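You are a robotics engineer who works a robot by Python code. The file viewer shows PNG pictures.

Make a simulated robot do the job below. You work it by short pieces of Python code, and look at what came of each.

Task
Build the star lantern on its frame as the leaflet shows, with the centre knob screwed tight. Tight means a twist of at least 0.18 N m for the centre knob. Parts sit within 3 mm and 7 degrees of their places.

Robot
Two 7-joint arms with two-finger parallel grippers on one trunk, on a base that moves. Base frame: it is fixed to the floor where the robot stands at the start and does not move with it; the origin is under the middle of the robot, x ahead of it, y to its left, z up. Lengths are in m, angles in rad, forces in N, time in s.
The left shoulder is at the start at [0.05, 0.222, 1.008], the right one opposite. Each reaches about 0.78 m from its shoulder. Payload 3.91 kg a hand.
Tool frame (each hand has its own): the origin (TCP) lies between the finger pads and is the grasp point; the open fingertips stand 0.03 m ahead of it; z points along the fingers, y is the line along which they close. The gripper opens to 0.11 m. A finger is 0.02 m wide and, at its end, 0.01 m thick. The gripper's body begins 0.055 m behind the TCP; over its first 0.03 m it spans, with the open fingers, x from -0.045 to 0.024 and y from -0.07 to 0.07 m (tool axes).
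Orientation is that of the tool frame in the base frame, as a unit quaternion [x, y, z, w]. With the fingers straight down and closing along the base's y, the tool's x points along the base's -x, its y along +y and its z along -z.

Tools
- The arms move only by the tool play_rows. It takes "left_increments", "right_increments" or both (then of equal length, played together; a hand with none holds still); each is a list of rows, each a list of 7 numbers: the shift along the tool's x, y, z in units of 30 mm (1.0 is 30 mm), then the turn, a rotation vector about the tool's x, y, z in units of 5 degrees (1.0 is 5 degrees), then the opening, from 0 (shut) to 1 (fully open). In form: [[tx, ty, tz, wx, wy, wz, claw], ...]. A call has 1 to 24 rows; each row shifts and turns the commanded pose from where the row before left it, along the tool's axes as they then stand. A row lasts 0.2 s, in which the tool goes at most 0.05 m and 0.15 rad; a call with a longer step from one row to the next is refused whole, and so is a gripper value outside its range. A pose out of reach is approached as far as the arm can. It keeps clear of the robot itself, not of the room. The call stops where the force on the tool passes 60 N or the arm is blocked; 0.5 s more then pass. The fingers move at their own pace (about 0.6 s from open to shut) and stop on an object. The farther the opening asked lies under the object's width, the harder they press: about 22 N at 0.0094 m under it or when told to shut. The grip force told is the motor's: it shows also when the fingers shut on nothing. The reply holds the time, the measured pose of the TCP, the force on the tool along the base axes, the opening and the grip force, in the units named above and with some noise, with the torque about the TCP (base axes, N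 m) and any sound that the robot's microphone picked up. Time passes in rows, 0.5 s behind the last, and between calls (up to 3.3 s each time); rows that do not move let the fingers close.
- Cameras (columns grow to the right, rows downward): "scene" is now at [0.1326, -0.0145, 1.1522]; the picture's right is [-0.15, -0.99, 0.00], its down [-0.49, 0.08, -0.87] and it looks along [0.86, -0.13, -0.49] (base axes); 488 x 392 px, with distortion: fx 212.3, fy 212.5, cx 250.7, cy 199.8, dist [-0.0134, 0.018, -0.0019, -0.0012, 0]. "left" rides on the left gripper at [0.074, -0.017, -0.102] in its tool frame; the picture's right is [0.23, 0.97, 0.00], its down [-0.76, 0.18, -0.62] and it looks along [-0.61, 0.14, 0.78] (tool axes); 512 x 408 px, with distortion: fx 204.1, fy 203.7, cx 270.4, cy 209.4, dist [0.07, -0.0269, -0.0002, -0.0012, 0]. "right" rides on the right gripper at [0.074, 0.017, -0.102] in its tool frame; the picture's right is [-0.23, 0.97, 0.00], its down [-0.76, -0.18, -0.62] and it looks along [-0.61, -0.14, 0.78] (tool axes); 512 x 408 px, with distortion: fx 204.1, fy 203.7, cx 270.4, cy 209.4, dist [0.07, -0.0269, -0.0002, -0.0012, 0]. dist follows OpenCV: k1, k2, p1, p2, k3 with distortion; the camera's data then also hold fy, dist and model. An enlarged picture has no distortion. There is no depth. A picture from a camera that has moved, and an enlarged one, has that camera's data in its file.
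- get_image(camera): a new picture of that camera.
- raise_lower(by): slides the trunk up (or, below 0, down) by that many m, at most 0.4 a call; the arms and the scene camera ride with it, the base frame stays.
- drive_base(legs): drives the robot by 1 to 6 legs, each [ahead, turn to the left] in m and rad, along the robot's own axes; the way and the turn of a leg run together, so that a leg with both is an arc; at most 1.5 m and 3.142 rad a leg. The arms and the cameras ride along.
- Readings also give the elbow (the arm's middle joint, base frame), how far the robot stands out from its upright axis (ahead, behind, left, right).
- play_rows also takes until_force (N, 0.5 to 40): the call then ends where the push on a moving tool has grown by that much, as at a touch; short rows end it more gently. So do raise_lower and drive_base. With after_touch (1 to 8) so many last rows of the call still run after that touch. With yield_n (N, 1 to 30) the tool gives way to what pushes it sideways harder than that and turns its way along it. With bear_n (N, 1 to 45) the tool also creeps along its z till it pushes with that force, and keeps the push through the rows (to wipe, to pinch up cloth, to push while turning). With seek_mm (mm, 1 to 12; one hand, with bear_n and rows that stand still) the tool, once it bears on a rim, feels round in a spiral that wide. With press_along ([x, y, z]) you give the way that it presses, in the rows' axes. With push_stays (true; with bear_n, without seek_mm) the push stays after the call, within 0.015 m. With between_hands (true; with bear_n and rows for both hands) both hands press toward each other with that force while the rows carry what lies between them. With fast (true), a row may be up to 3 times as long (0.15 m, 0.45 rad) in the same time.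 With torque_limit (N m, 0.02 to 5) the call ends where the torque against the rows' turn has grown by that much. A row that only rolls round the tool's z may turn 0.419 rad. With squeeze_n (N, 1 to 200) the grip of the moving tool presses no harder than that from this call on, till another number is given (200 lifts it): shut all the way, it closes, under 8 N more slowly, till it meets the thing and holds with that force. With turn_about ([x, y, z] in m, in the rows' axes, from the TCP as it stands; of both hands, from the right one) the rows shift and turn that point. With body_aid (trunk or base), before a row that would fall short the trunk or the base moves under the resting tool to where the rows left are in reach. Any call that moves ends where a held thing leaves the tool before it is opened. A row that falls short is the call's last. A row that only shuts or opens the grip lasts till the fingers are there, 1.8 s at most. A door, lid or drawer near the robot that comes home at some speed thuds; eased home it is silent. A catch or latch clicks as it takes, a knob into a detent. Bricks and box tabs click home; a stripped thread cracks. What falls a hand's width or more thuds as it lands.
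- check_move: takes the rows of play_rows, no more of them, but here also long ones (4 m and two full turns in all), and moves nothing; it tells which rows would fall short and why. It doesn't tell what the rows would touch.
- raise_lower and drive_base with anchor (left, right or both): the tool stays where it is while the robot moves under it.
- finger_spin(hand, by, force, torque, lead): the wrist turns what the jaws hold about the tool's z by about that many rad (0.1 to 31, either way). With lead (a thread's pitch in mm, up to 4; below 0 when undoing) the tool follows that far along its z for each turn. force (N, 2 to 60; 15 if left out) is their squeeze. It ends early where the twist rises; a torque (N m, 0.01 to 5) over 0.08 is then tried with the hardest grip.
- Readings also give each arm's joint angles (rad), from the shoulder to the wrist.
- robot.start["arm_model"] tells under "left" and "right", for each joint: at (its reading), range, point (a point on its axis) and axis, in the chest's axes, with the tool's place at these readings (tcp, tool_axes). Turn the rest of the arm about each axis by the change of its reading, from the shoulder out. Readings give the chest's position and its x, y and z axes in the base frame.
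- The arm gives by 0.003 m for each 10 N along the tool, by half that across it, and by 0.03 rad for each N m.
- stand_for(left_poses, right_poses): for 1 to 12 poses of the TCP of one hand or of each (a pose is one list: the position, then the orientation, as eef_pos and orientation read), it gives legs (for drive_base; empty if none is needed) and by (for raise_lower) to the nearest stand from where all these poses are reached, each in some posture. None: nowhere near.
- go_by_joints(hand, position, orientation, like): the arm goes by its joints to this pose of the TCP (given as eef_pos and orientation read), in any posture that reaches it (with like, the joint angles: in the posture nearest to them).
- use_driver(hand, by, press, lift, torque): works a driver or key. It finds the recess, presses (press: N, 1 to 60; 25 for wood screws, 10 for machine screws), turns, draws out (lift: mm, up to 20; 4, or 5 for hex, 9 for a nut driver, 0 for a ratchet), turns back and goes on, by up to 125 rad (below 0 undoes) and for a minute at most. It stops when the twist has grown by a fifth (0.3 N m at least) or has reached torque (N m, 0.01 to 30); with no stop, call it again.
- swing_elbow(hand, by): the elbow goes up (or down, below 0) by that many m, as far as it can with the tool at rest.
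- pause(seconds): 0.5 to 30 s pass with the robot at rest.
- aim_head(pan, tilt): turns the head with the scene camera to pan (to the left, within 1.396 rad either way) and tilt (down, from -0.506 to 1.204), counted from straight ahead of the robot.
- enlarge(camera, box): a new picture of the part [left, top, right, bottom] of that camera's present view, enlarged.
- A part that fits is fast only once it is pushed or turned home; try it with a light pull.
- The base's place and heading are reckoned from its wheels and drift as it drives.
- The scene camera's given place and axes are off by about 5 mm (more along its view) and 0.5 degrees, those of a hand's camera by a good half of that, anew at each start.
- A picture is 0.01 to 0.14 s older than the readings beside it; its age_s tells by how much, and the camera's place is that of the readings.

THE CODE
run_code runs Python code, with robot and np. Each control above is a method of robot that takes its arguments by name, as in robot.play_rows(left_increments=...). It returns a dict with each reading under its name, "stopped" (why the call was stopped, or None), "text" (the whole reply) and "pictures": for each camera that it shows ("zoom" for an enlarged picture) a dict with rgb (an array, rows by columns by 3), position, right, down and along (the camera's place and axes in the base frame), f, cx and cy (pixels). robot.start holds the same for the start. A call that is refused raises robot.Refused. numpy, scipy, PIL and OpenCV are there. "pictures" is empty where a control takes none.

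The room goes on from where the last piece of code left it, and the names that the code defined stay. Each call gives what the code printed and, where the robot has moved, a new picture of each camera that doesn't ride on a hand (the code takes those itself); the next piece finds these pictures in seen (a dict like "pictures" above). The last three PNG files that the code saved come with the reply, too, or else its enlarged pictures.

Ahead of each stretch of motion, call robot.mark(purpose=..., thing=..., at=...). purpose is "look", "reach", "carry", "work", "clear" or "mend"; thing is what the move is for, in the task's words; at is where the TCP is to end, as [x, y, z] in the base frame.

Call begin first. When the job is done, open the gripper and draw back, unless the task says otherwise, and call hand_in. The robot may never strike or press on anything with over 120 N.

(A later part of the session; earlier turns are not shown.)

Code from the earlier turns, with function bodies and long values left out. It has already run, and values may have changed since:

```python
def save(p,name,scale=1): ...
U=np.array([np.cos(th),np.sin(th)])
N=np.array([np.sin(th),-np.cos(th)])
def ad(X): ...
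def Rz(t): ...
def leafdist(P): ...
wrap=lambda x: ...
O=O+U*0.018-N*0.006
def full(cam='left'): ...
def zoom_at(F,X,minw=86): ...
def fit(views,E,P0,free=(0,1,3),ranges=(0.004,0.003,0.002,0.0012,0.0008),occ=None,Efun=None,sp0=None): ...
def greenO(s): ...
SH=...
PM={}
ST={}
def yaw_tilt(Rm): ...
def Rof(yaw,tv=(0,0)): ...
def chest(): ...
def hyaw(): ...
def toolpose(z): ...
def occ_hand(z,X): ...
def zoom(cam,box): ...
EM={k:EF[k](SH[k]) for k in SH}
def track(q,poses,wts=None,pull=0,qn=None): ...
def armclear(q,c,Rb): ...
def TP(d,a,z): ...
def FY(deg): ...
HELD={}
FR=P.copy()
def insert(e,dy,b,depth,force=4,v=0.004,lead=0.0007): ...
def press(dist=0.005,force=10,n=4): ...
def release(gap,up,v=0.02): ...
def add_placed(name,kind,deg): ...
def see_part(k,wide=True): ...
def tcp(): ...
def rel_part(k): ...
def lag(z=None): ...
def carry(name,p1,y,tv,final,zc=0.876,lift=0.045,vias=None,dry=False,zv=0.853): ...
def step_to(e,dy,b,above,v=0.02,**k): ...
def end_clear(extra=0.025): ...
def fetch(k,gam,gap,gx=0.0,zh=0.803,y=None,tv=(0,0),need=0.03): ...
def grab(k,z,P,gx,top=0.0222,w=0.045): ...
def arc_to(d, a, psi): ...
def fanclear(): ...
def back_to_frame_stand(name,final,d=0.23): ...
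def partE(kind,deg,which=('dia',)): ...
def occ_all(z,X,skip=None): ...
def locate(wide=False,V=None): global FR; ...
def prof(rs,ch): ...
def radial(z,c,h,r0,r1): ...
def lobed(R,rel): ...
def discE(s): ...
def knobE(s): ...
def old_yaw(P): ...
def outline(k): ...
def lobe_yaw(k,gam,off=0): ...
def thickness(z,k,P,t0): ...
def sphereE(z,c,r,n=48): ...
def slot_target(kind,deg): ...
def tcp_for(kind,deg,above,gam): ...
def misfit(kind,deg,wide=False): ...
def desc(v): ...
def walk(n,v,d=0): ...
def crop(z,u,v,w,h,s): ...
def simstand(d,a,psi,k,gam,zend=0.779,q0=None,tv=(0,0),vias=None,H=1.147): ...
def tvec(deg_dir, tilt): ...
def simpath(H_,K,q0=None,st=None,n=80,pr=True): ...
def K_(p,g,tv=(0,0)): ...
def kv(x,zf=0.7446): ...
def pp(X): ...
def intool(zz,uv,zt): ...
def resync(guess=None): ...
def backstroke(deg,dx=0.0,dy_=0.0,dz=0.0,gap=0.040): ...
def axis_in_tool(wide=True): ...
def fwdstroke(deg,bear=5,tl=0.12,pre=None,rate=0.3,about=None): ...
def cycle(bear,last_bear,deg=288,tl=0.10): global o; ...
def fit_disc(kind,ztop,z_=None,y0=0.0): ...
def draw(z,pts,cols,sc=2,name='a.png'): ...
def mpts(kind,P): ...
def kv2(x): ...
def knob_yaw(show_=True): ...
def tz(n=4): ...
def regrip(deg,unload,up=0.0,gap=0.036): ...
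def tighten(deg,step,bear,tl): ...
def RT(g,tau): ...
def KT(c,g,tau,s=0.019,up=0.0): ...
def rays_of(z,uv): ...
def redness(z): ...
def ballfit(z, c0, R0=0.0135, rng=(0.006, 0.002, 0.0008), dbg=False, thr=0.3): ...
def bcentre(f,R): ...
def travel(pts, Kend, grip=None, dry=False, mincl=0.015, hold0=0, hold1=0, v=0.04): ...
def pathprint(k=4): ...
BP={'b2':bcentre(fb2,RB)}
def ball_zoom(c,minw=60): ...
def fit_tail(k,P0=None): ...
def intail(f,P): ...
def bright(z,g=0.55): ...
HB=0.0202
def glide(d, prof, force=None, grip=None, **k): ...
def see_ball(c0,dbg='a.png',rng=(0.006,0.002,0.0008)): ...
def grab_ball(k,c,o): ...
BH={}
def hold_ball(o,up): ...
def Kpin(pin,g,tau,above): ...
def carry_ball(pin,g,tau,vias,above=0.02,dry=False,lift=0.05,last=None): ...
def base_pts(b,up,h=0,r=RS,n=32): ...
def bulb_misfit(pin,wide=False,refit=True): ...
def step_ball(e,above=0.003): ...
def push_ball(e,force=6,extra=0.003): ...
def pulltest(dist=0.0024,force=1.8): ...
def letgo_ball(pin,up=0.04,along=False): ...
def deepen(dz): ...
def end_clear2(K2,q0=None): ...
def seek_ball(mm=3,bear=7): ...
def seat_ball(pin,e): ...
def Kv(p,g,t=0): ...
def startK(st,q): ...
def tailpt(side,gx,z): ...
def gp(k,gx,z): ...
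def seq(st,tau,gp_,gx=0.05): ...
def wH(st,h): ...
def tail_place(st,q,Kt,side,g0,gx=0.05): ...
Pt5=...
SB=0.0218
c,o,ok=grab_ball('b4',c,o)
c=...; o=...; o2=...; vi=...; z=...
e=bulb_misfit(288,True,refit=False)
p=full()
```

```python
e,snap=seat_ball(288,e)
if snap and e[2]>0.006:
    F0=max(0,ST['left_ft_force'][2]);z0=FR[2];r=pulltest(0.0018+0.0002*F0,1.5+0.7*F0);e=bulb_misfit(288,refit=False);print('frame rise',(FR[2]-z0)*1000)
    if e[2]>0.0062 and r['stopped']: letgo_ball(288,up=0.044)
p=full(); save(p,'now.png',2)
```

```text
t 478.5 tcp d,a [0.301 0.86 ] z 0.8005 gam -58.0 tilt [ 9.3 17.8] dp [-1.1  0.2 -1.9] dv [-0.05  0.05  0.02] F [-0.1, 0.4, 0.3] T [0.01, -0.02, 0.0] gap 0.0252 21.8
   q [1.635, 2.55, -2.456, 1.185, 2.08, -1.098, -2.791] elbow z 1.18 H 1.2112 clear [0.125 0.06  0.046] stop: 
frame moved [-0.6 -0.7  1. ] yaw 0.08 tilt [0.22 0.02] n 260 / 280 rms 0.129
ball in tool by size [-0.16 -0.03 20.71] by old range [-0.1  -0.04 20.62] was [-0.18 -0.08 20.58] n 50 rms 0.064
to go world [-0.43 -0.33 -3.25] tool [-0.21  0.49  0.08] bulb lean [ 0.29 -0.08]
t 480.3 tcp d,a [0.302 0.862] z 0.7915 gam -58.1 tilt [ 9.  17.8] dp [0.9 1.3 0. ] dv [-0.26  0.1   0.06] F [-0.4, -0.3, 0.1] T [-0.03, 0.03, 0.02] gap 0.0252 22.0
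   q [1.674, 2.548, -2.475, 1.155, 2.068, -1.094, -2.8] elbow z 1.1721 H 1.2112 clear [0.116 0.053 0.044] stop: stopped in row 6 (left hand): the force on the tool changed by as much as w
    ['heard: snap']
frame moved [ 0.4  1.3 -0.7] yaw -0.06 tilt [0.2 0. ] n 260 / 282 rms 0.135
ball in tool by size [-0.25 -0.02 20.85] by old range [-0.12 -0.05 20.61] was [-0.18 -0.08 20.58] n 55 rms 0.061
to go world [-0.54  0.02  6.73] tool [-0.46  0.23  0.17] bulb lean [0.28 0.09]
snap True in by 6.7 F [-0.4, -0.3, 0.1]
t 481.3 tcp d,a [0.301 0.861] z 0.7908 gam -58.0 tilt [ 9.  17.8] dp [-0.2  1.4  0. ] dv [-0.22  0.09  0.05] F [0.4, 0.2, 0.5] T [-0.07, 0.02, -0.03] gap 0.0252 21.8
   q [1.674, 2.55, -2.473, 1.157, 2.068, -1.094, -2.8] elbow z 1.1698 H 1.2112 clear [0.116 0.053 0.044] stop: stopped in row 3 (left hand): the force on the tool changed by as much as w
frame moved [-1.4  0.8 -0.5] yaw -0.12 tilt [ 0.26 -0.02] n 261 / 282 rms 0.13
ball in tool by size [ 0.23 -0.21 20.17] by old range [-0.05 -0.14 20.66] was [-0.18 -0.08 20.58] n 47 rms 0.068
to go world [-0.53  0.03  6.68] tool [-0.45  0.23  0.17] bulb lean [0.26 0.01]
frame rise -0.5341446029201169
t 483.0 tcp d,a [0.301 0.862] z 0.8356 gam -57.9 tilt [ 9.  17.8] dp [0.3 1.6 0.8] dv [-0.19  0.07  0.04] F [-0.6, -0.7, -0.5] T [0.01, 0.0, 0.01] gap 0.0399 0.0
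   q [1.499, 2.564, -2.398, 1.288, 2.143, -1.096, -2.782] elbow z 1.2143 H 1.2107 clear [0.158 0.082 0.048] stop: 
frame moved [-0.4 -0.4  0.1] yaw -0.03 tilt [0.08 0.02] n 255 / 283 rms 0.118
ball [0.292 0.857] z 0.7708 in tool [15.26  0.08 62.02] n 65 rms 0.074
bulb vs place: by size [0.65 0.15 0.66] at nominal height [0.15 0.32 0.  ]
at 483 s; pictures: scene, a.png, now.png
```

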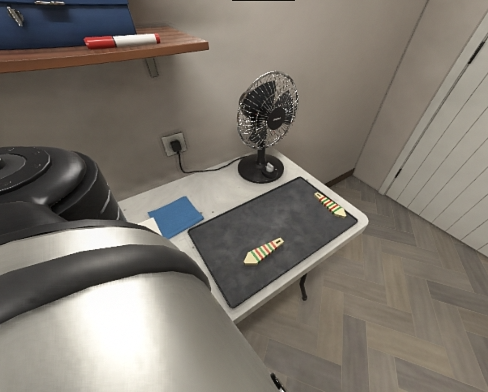

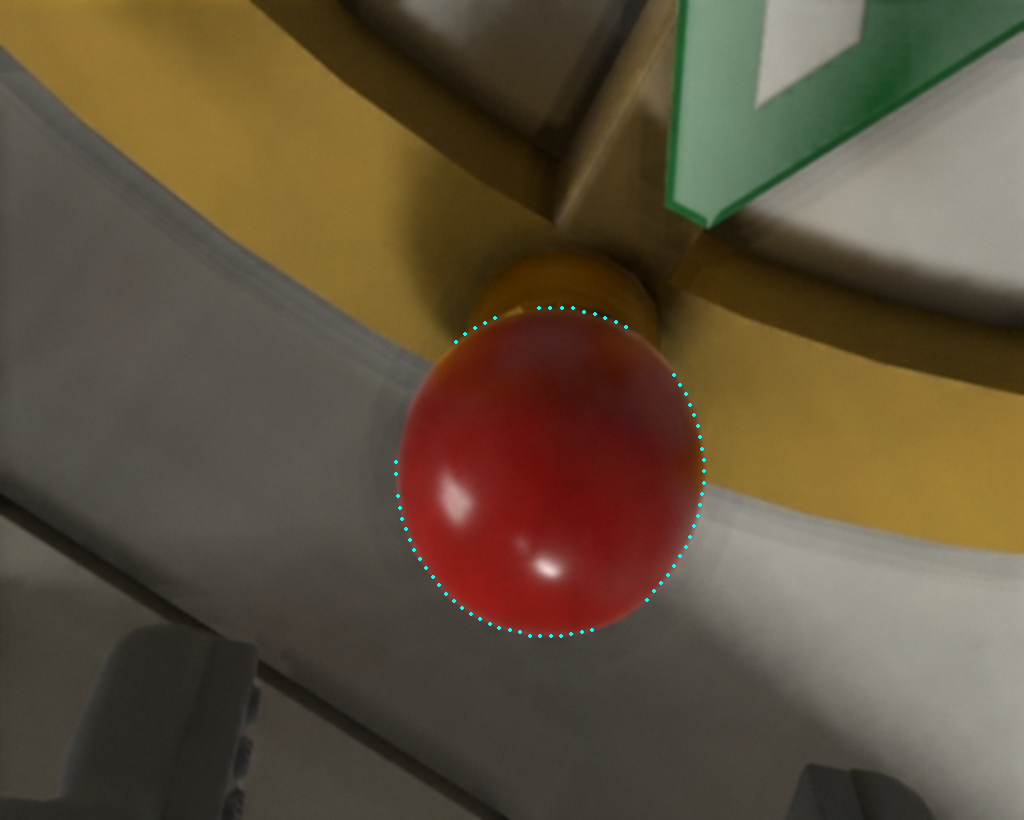

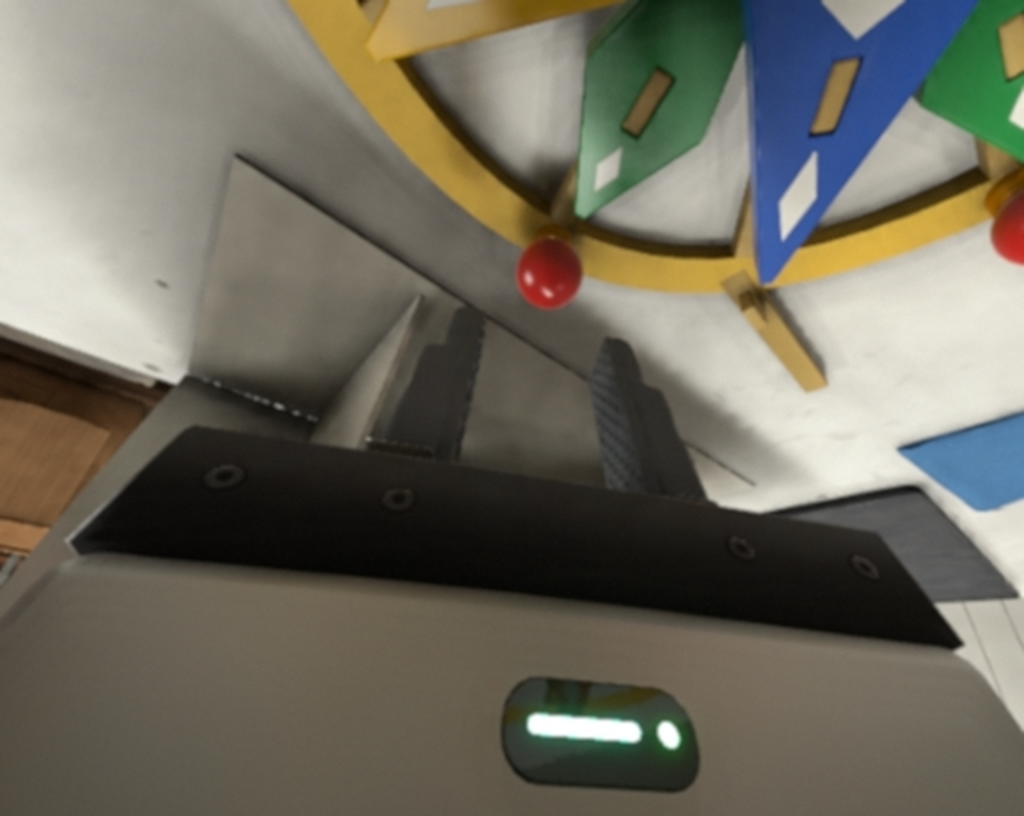

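```python
print({k:np.round(v,2) for k,v in SH.items()})
def outl(kind,deg):
    t,yd=slot_target(kind,deg);return greenO(SH[kind])@Rz(np.radians(yd))[:2,:2].T+t[:2]
print(outl('tail',1)*1000);print(outl('petal',36)*1000)
SB=0.0205
Kt=Kv(gp('t1',0.025,0.803),np.degrees(wrap(PM['t1'][3]-FY(0))));print(np.degrees(Kt[3]-FY(0)))
vi=[TP(0.35,0.76,0.865),TP(0.38,0.56,0.868),TP(0.29,0.39,0.86),TP(0.135,0.295,0.828)]
travel(vi,Kt,grip=0.04/0.11,dry=True,hold0=1,hold1=1);end_clear();pathprint()
```

```text
{'green': array([ 38.  ,   1.79,   0.  ,  21.04, -50.33,   3.13,   8.46,   3.4 ,  20.19,   8.36,   4.03]), 'petal': array([ 58.17,   1.98, -26.01,  26.31, -51.88,   7.43,   8.32,   3.32,  26.09,  14.72,   5.02, -20.07,   8.13,  10.21]), 'tail': array([128.59,   2.98, 100.29,  22.19, -16.18,   9.14,   8.29,   3.28])}
[[256.5857  87.8788]
 [228.2869 107.0922]
 [111.8151  94.035 ]
 [111.8151  75.765 ]
 [228.2869  62.7078]
 [256.5857  81.9212]]
[[ 97.7528  73.4713]
 [ 15.3489  43.6723]
 [  5.5205  13.1976]
 [ 14.2576   1.1721]
 [ 46.2779   1.1021]
 [100.0826  70.2645]]
-176.1190254745577
sim rows 23 w 0.13 cl [0.117 0.083 0.049] err 0.0000 q [ 1.24  1.   -1.89  1.75  1.25 -1.03 -2.4 ] marg 0.00 step 0.04 elz 1.147 | every row is in reach
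   with descent [0.11  0.083 0.049] err 0.0000 q4 1.68
    [0.302 0.861] 0.835 -57.9 20.0
    [0.316 0.835] 0.845 -57.9 20.0
    [0.337 0.792] 0.859 -57.9 20.0
    [0.355 0.745] 0.865 -58.5 19.8
    [0.37  0.697] 0.867 -64.4 18.3
    [0.381 0.656] 0.867 -73.3 16.3
    [0.386 0.622] 0.868 -82.2 14.8
    [0.387 0.589] 0.868 -91.3 13.7
    [0.378 0.555] 0.868 -100.4 12.8
    [0.361 0.516] 0.867 -109.5 11.6
    [0.34  0.475] 0.866 -118.6 9.9
    [0.318 0.434] 0.863 -127.8 8.1
    [0.294 0.396] 0.86 -137.0 6.6
    [0.268 0.367] 0.857 -146.3 5.1
    [0.239 0.347] 0.854 -155.6 3.6
    [0.204 0.33 ] 0.848 -164.9 2.0
    [0.163 0.311] 0.838 -173.3 0.5
    [0.125 0.288] 0.818 -176.1 0.0
at 483 s; pictures: scene
```

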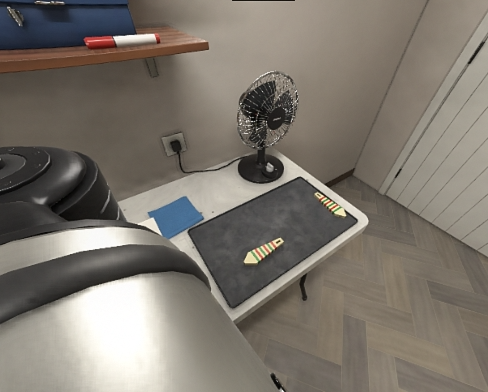

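```python
robot.mark(purpose='reach',thing='striped tail',at=[float(x) for x in gp('t1',0.025,0.779)])
travel(vi,Kt,grip=0.042/0.11,hold0=1,hold1=1)
z,P,ok=see_part('t1');print(P,ok,ad(P[:3])[::-1])
if ok:
    PM['t1'][:]=P
    ok=grab('t1',z,P,0.025,top=0.0222,w=0.0272);print(ok,HELD.get('t'))
p=full(); save(p,'now.png',2)
```

```text
sim rows 23 w 0.13 cl [0.117 0.083 0.049] err 0.0000 q [ 1.24  1.   -1.89  1.75  1.25 -1.03 -2.4 ] marg 0.00 step 0.04 elz 1.147 | every row is in reach
t 488.2 tcp d,a [0.112 0.282] z 0.806 gam -176.1 tilt [-0.   0.1] dp [-0.4  3.6  3. ] dv [-0.03  0.11 -0.06] F [0.2, 0.7, -0.7] T [-0.01, 0.0, 0.01] gap 0.0422 0.0
   q [1.253, 1.002, -1.897, 1.765, 1.251, -1.031, -2.391] elbow z 1.1484 H 1.2096 clear [0.117 0.134 0.232] stop: 
   end error [-0.2  1.4  1.2]
t1 vs map [ 0.4  0.7  0.1 -4. ] n 65 / 65 rms 0.057
[ 0.801  -0.1207  0.7563  0.5874] True [0.115 0.256]
descend [ -0.   -1.6 -25.8] lag [0.6 2.  1.1] yaw -0.1
t 489.8 tcp d,a [0.116 0.28 ] z 0.779 gam -176.2 tilt [0.2 0.2] dp [ 0.2 -0.8  0.6] dv [0.19 0.16 0.02] F [-0.4, -0.1, 0.4] T [-0.01, -0.02, 0.0] gap 0.0422 0.0
   q [1.197, 0.96, -1.902, 1.677, 1.239, -0.972, -2.414] elbow z 1.1354 H 1.2096 clear [0.109 0.128 0.235] stop: 
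t1 vs map [-0.2  0.9 -0.3  0.1] n 54 / 54 rms 0.033
in tool [23.9  1.6 22. ] yaw -0.0
gap 0.0277 grip 22.1 F [0.3, 0.1, 1.1]
in hand [23.43 -0.11 21.54] yaw 0.4 46 0.036
0.0277
True [ 0.0234 -0.0001  0.0215]
at 491 s; pictures: scene, a.png, b.png, now.png
```

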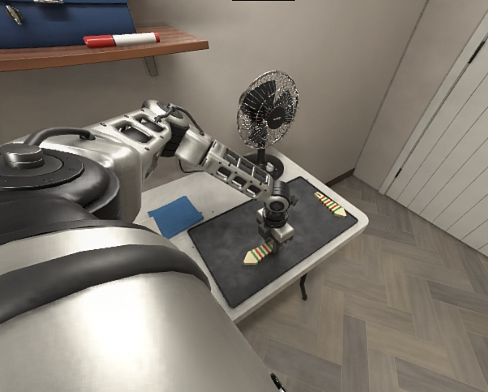

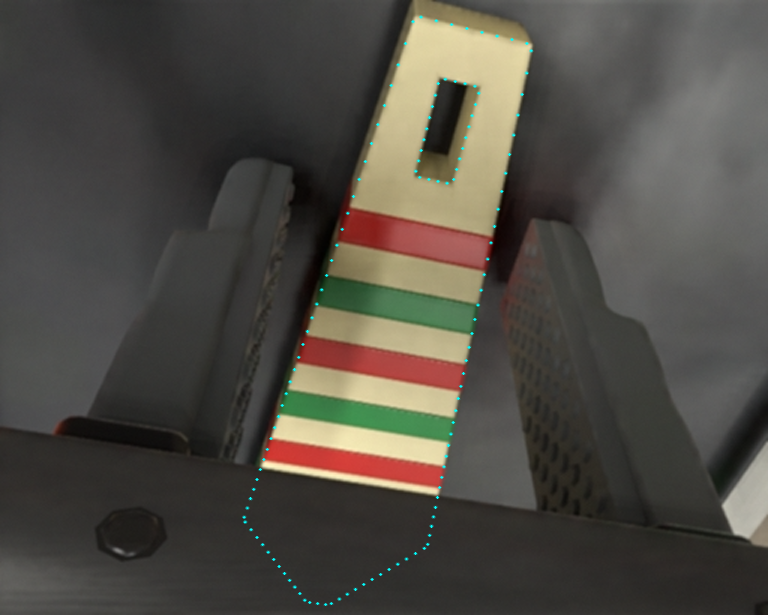

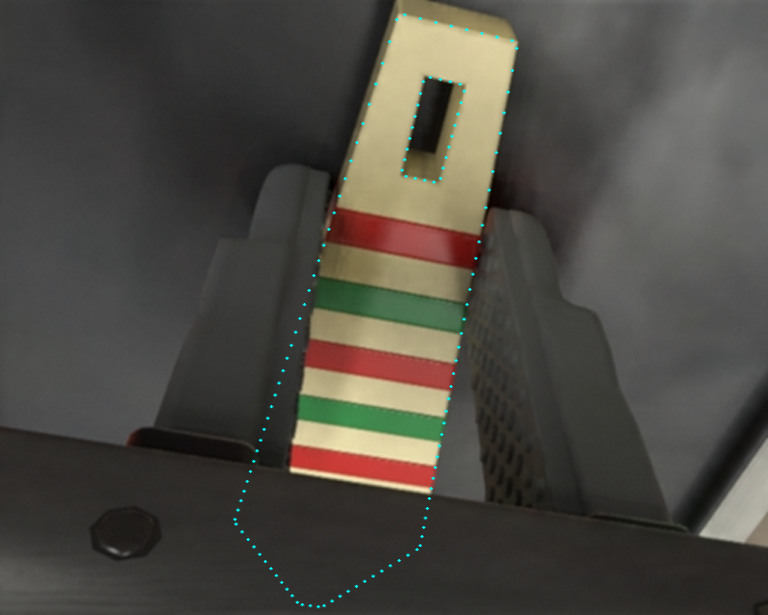

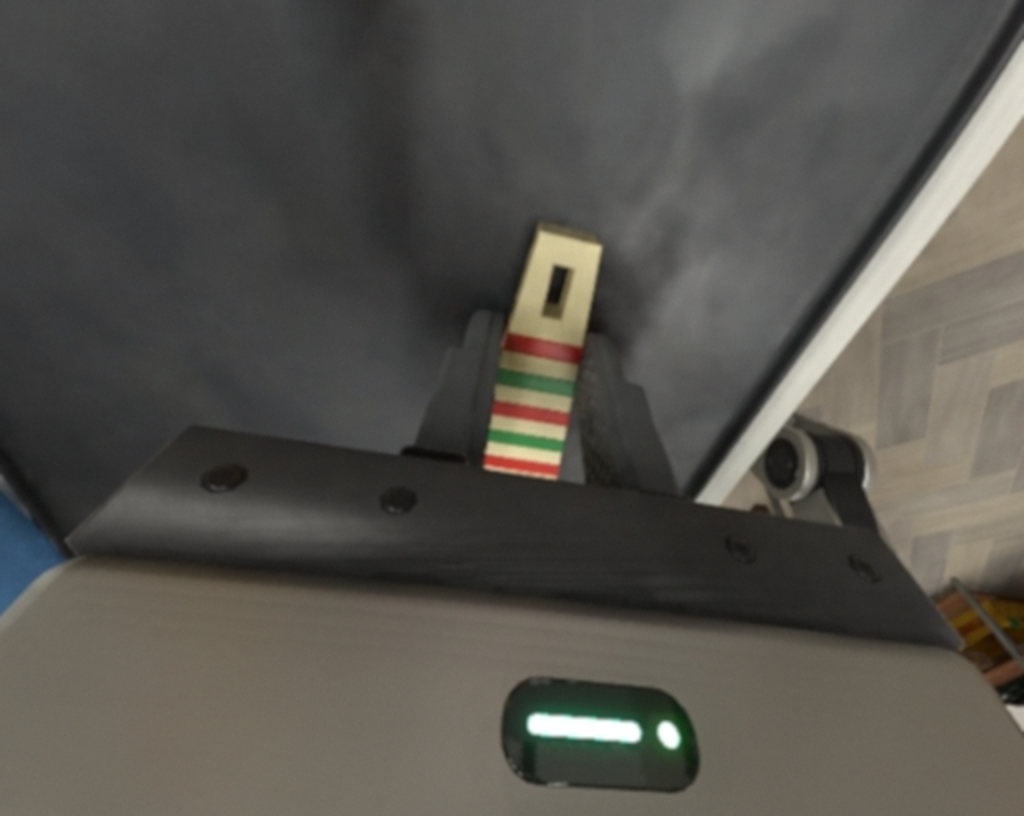

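```python
def carry_tail(side,vias,above=0.014,dry=False,lift=0.05,g=0):
    p1,y,tv=tcp_for('tail',side,above,g);K=np.r_[p1,y,tv];p=tcp()[0]
    if not dry: robot.mark(purpose='carry',thing='striped tail',at=[float(x) for x in p1-[0,0,above+0.012]])
    travel([p+[0,0,lift]]+vias,K,dry=dry,hold0=1,hold1=1)
    if dry:
        W_=np.concatenate([x[:3]+HELD['hull']@Rof(x[3],x[4:]).T for x in ST['Qd']]);tb=np.stack([(W_[:,:2]-O)@N,(W_[:,:2]-O)@U,W_[:,2]],1);print('tail to leaflet',leafdist(tb).min().round(3),'max d',tb[:,0].max().round(3))
vi=[TP(0.27,0.36,0.85),TP(0.42,0.53,0.855),TP(0.495,0.70,0.842)]
carry_tail(1,vi,dry=True);fanclear();end_clear(0.026);pathprint()
```

```text
sim rows 22 w 0.17 cl [0.109 0.127 0.122] err 0.0000 q [ 1.82  2.04 -2.55  0.87  2.03 -0.93 -1.47] marg 0.02 step 0.21 elz 1.163 | every row is in reach
tail to leaflet 0.119 max d 0.516
fan clearance 0.102
   with descent [0.074 0.085 0.122] err 0.0000 q4 0.76
    [0.115 0.28 ] 0.779 -176.2 0.1
    [0.12  0.282] 0.815 -174.7 0.1
    [0.149 0.294] 0.841 -165.8 0.1
    [0.186 0.31 ] 0.845 -153.7 0.1
    [0.222 0.328] 0.848 -141.6 0.1
    [0.255 0.349] 0.849 -129.5 0.1
    [0.285 0.374] 0.851 -117.4 0.1
    [0.313 0.402] 0.852 -105.3 0.1
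    [0.341 0.432] 0.853 -93.2 0.1
    [0.368 0.463] 0.854 -81.2 0.2
    [0.394 0.495] 0.855 -69.1 0.2
    [0.418 0.527] 0.855 -57.0 0.2
    [0.437 0.557] 0.855 -44.9 0.2
    [0.451 0.584] 0.854 -32.8 0.2
    [0.463 0.612] 0.852 -20.7 0.2
    [0.477 0.648] 0.849 -8.7 0.2
    [0.494 0.702] 0.835 -1.2 0.2
    [0.499 0.732] 0.809 -0.4 0.2
at 491 s; pictures: scene
```

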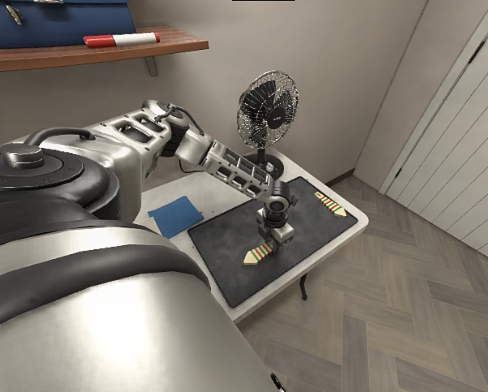

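```python
def qpath(k=4):
    c,Rb=chest();Qd=ST['Qd'];o=track(np.array(ST['left_joint angles']),[(Rb.T@(x[:3]-c),Rb.T@Rof(x[3],x[4:])) for x in Qd])
    for x,Qx in list(zip(o,Qd))[::k]+[(o[-1],Qd[-1])]: print(np.round(ad(Qx[:3])[::-1],3),round(Qx[2],3),x[0].round(2),armclear(x[0],c,Rb)[0].round(3))
qpath(4)
```

```text
[0.115 0.28 ] 0.779 [ 1.2   0.96 -1.9   1.68  1.24 -0.98 -2.41] [0.109 0.128 0.235]
[0.12  0.282] 0.815 [ 1.27  1.03 -1.88  1.77  1.27 -1.05 -2.39] [0.119 0.136 0.233]
[0.149 0.294] 0.841 [ 1.31  1.15 -1.86  1.83  1.31 -1.09 -2.32] [0.125 0.138 0.215]
[0.186 0.31 ] 0.845 [ 1.31  1.26 -1.86  1.83  1.33 -1.08 -2.23] [0.129 0.133 0.19 ]
[0.222 0.328] 0.848 [ 1.3   1.35 -1.85  1.81  1.36 -1.06 -2.14] [0.134 0.13  0.169]
[0.255 0.349] 0.849 [ 1.29  1.44 -1.85  1.79  1.4  -1.04 -2.05] [0.139 0.128 0.152]
[0.285 0.374] 0.851 [ 1.28  1.53 -1.86  1.78  1.43 -1.01 -1.96] [0.143 0.127 0.137]
[0.313 0.402] 0.852 [ 1.27  1.62 -1.87  1.76  1.46 -0.98 -1.87] [0.148 0.129 0.126]
[0.341 0.432] 0.853 [ 1.27  1.7  -1.88  1.72  1.51 -0.96 -1.79] [0.152 0.134 0.122]
[0.368 0.463] 0.854 [ 1.26  1.77 -1.9   1.67  1.57 -0.93 -1.72] [0.156 0.143 0.125]
[0.394 0.495] 0.855 [ 1.26  1.82 -1.93  1.61  1.64 -0.91 -1.65] [0.159 0.155 0.134]
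[0.418 0.527] 0.855 [ 1.26  1.87 -1.96  1.54  1.72 -0.89 -1.59] [0.161 0.166 0.146]
[0.437 0.557] 0.855 [ 1.26  1.9  -2.    1.47  1.79 -0.87 -1.52] [0.162 0.173 0.157]
[0.451 0.584] 0.854 [ 1.26  1.93 -2.03  1.4   1.86 -0.86 -1.42] [0.163 0.177 0.167]
[0.463 0.612] 0.852 [ 1.28  1.95 -2.08  1.34  1.93 -0.85 -1.34] [0.163 0.178 0.179]
[0.477 0.648] 0.849 [ 1.31  1.96 -2.17  1.24  2.04 -0.84 -1.28] [0.161 0.178 0.197]
[0.494 0.702] 0.835 [ 1.46  1.97 -2.38  1.04  2.18 -0.85 -1.4 ] [0.149 0.167 0.216]
[0.499 0.732] 0.809 [ 1.82  2.04 -2.55  0.87  2.03 -0.93 -1.47] [0.117 0.13  0.219]
[0.499 0.732] 0.809 [ 1.82  2.04 -2.55  0.87  2.03 -0.93 -1.47] [0.117 0.13  0.219]
at 491 s; pictures: none, as the robot has not moved
```

```python
carry_tail(1,vi)
e,dy,b=misfit('tail',1,wide=True);print(e*1000,np.degrees(dy),b,FR)
p=full(); save(p,'now.png',2)
def tail_view(side):
    z=zoom('left',(215,70,345,190));t,yd=slot_target('tail',side);Pn=np.r_[FR[:2]+Rz(FR[3])[:2,:2]@t[:2],FR[2]+0.012,FR[3]]
    draw(z,[mpts('tail',Pn)],['cyan'])
tail_view(1)
ST['Qd']=np.array([np.r_[tcp()[0],hyaw(),yaw_tilt(tcp()[1])[1]]]*2);s=end_clear(0.028)
```

```text
sim rows 22 w 0.17 cl [0.109 0.127 0.122] err 0.0000 q [ 1.82  2.04 -2.55  0.87  2.03 -0.93 -1.47] marg 0.02 step 0.21 elz 1.163 | every row is in reach
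t 495.4 tcp d,a [0.501 0.732] z 0.8087 gam -0.4 tilt [ 0.1 -0.3] dp [ 1.  -1.  -0.8] dv [ 0.27 -0.19 -0.07] F [-0.1, 0.2, 0.2] T [0.01, -0.01, 0.01] gap 0.0277 21.6
   q [1.868, 2.044, -2.559, 0.846, 1.984, -0.953, -1.464] elbow z 1.1626 H 1.2126 clear [0.114 0.127 0.22 ] stop: 
   end error [ 0.4 -0.4 -0.3]
held [23.13 -0.11 22.1 ] chg [-0.3   0.01  0.55] n 79 rms 0.075
frame moved [1.2 0.2 0.3] yaw -0.09 tilt [ 0.28 -0.07] n 164 / 173 rms 0.106
to go (part axes, mm) [ -1.45  -0.38 -13.33] yaw -0.09 part tilt [ 0.28 -0.28]
[  1.0663   1.0539 -13.3293] -0.08923521760937589 [ 1.4307 -0.161   0.7748] [ 1.5004 -0.0224  0.7502 -2.6195]
   with descent [0.07  0.08  0.216] err 0.0000 q4 0.72
at 495 s; pictures: scene, now.png, a.png
```

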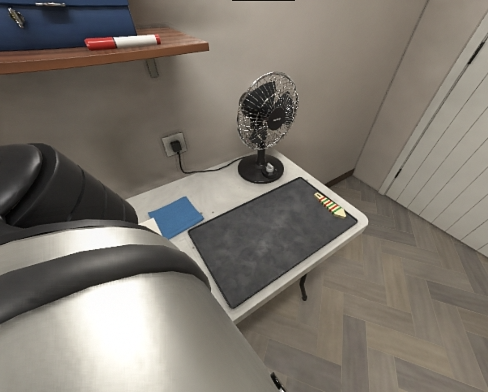

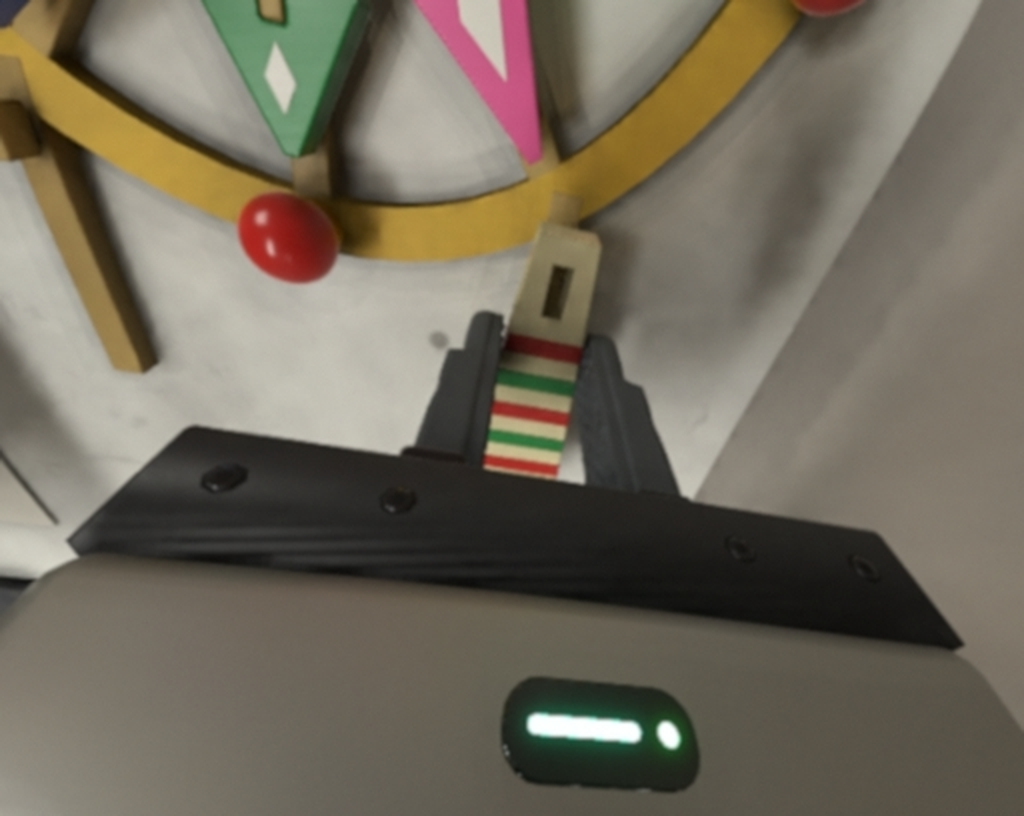

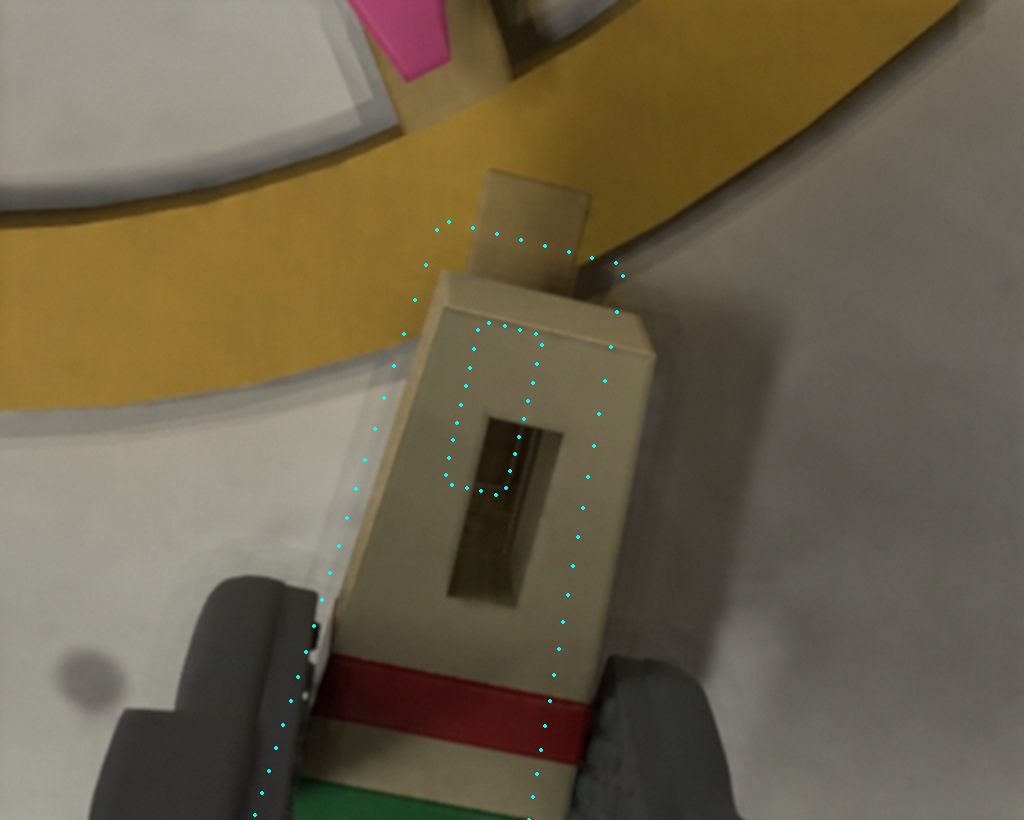

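```python
step_to(e,dy,b,0.003)
e,dy,b=misfit('tail',1);print(e*1000,np.degrees(dy))
def fx(pts): pts=np.array(pts)/1000;return np.c_[FR[:2]+pts[:,:2]@Rz(FR[3])[:2,:2].T,FR[2]+pts[:,2]]
def tail_view(side):
    z=zoom('left',(215,70,345,190));y_=84.9*side
    bar=[(x,y_+s_*5,0) for x in np.arange(104,140,3) for s_ in(1,-1)];tab=[(128+x,y_+s_*2.75,12) for x in np.linspace(-7.75,7.75,7) for s_ in(1,-1)]
    draw(z,[fx(bar),fx(tab)],['cyan','lime'])
tail_view(1)
if np.hypot(*e[:2])<0.0016:
    r=insert(e,dy,b,0.015,force=5);print([l for l in r['text'].split('\n') if 'heard' in l])
    e,dy,b=misfit('tail',1);print(e*1000,np.degrees(dy))
    z=zoom('left',(215,70,345,190));save(z,'b.png',2)
```

```text
t 496.3 tcp d,a [0.499 0.733] z 0.7994 gam -0.4 tilt [-0.1 -0.1] dp [-0.7 -0.1  0.7] dv [0.06 0.03 0.14] F [0.0, 0.4, 0.3] T [-0.01, -0.03, -0.01] gap 0.0277 21.8
   q [1.965, 2.07, -2.58, 0.81, 1.915, -0.972, -1.473] elbow z 1.1458 H 1.2126 clear [0.102 0.114 0.217] stop: 
held [22.93  0.01 22.6 ] chg [-0.2   0.12  0.51] n 81 rms 0.076
frame moved [-0.7 -0.5  0.6] yaw 0.02 tilt [ 0.15 -0.04] n 154 / 167 rms 0.121
to go (part axes, mm) [-0.85  0.93 -2.29] yaw 0.02 part tilt [ 0.16 -0.05]
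[ 1.2044 -0.3833 -2.2901] 0.015122064253716353
t 498.1 tcp d,a [0.5   0.734] z 0.7834 gam -0.4 tilt [-0.1 -0.1] dp [-0.1  0.5  0. ] dv [0.05 0.03 0.1 ] F [0.1, -0.9, 1.1] T [-0.01, 0.03, -0.03] gap 0.0277 22.0
   q [2.147, 2.121, -2.567, 0.73, 1.742, -1.03, -1.494] elbow z 1.1207 H 1.2125 clear [0.077 0.088 0.216] stop: stopped in row 5 (left hand): the force on the tool changed by as much as w
[]
held [23.28 -0.17 21.64] chg [ 0.35 -0.18 -0.96] n 82 rms 0.084
frame moved [ 1.1  0.8 -0.3] yaw -0.16 tilt [ 0.33 -0.07] n 132 / 142 rms 0.103
to go (part axes, mm) [ 0.11 -0.24 11.85] yaw -0.07 part tilt [0.1 0. ]
[-0.2146  0.152  11.8539] -0.07208656284230434
at 498 s; pictures: scene, a.png, b.png
```

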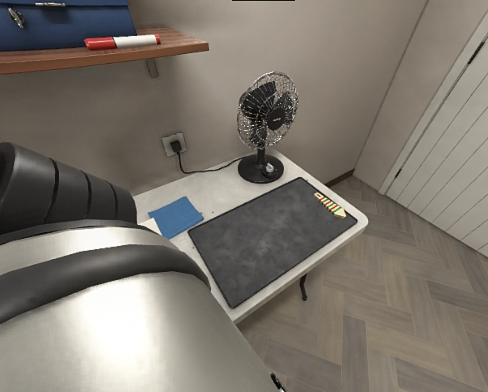

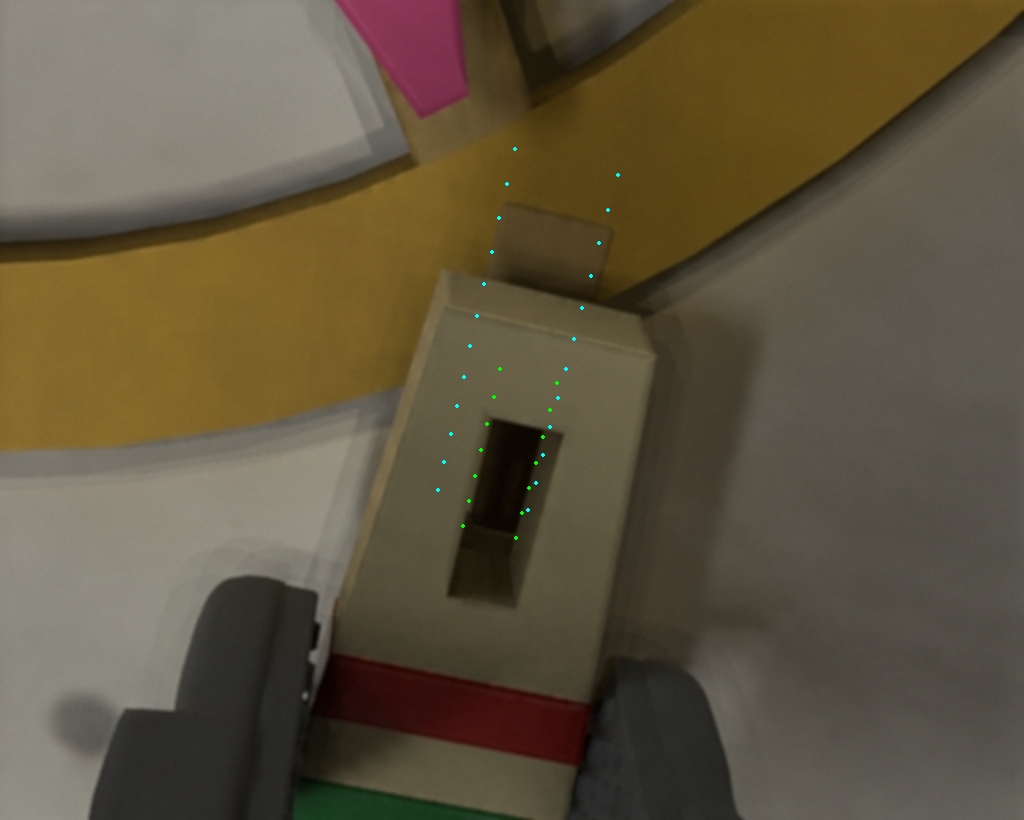

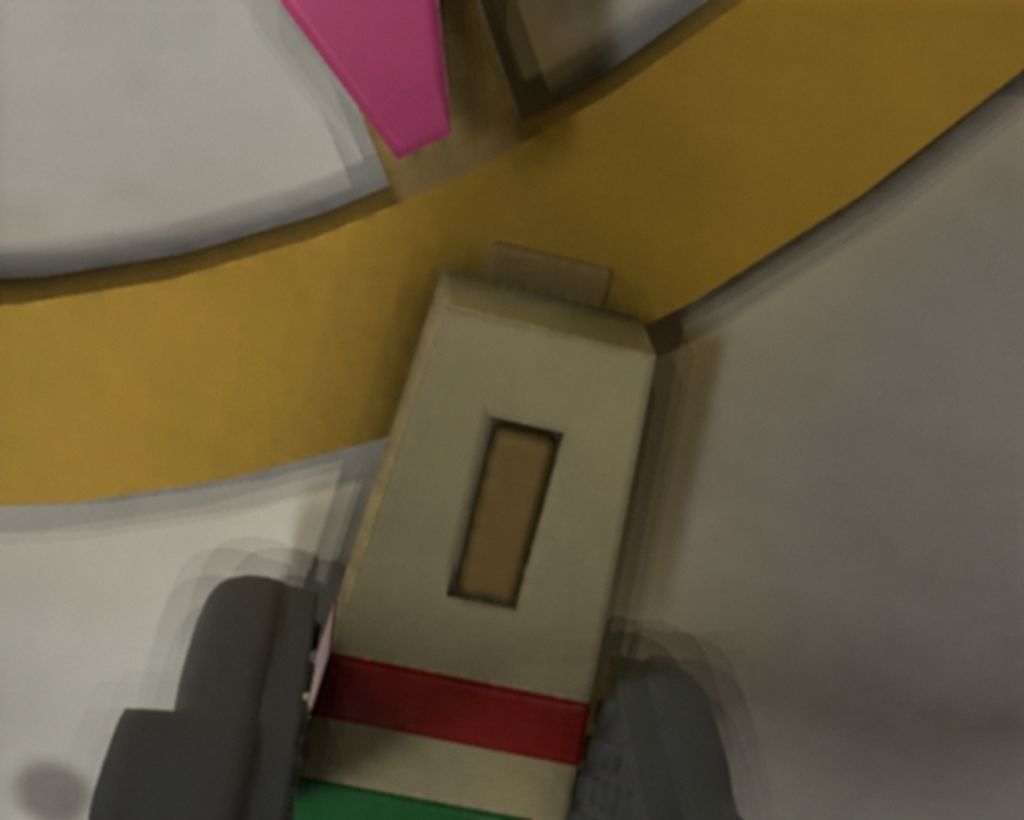

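```python
robot.mark(purpose='work',thing='striped tail',at=[float(x) for x in tcp()[0]])
r=press(0.007,14,5);print([l for l in r['text'].split('\n') if 'heard' in l])
e,dy,b=misfit('tail',1);print(e*1000,np.degrees(dy))
z=zoom('left',(215,70,345,190));save(z,'b.png',2)
```

```text
t 499.6 tcp d,a [0.501 0.734] z 0.7834 gam -0.2 tilt [-0.2 -0.3] dp [-0. -0.  0.] dv [-0.04 -0.11  0.09] F [-0.1, 0.5, 2.8] T [-0.05, 0.01, -0.01] gap 0.0277 21.8
   q [2.199, 2.152, -2.501, 0.721, 1.63, -1.072, -1.492] elbow z 1.1099 H 1.2119 clear [0.067 0.077 0.217] stop: stopped in row 5 (left hand): the force on the tool changed by as much as w
[]
held [23.52 -0.32 20.99] chg [ 0.24 -0.15 -0.65] n 82 rms 0.071
frame moved [ 0.  0. -0.] yaw 0.02 tilt [ 0.33 -0.08] n 132 / 140 rms 0.102
to go (part axes, mm) [ 0.2  -0.54 11.25] yaw -0.05 part tilt [ 0.05 -0.03]
[-0.4387  0.3674 11.2491] -0.0487665359900549
at 500 s; pictures: scene, b.png
```

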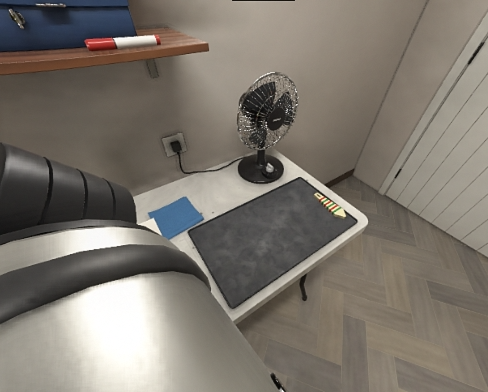

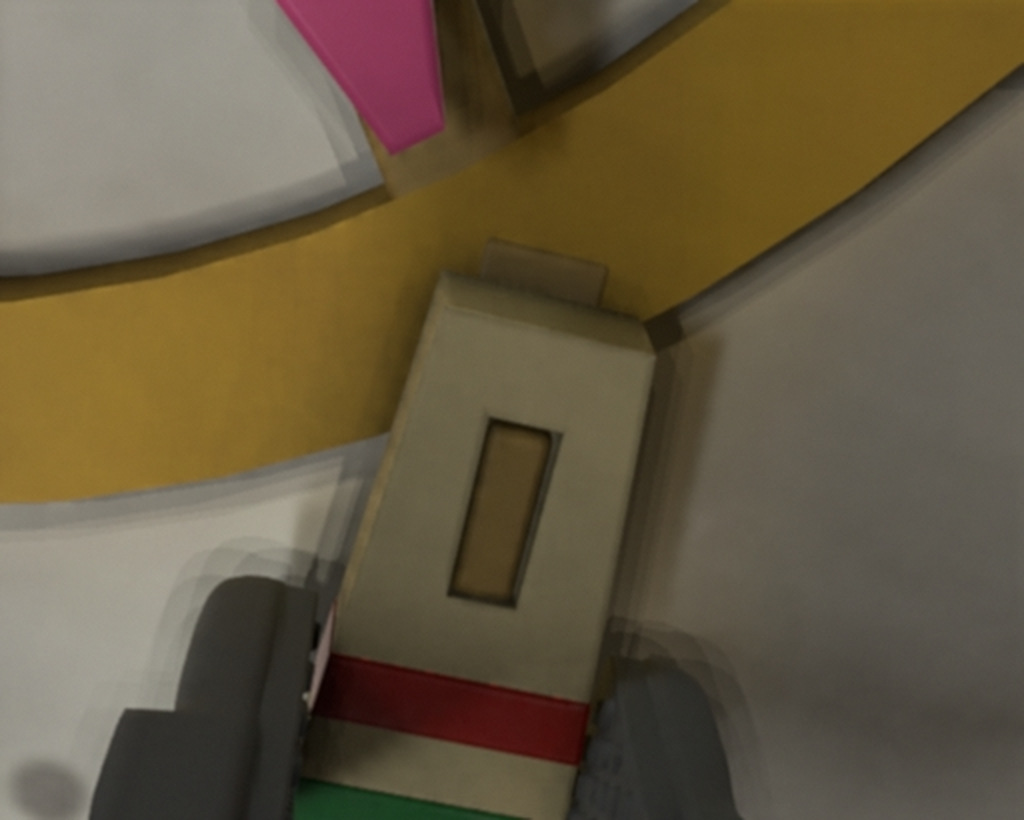

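```python
p0=tcp()[0]
robot.mark(purpose='clear',thing='striped tail',at=[float(x) for x in p0+[0,0,0.055]])
release(0.044,0.055,v=0.025)
add_placed('tail1','tail',1)
locate(False)
def check_tail(side):
    t,yd=slot_target('tail',side);Pn=np.r_[FR[:2]+Rz(FR[3])[:2,:2]@t[:2],FR[2]+0.012,FR[3]];F_=full();z=zoom_at(F_,mpts('tail',Pn),86)
    P_,inf=fit([z],EM['tail'],Pn,free=(0,1,2,3),ranges=(0.002,0.0012,0.0008),occ=occ_hand);d=P_-Pn
    print('tail',side,'off (frame axes, mm)',(Rz(-FR[3])@d[:3]*1000).round(2),'yaw %.2f'%np.degrees(d[3]),inf['n'],inf['rms']);draw(z,[mpts('tail',Pn)],['cyan'])
check_tail(1)
p=full(); save(p,'now.png',2)
```

```text
t 501.5 tcp d,a [0.499 0.736] z 0.8379 gam -0.2 tilt [-0.2 -0.3] dp [ 0.8  2.5 -0.5] dv [-0.03 -0.1   0.08] F [0.3, -0.1, 1.0] T [-0.01, -0.02, -0.02] gap 0.0435 0.0
   q [1.951, 2.199, -2.229, 0.942, 1.587, -1.161, -1.389] elbow z 1.1422 H 1.2122 clear [0.092 0.102 0.222] stop: 
frame moved [-0.8  0.6  0.3] yaw 0.08 tilt [ 0.37 -0.06] n 203 / 230 rms 0.119
tail 1 off (frame axes, mm) [-0.19  0.69 -0.24] yaw -0.01 84 0.061
at 501 s; pictures: scene, a.png, now.png
```

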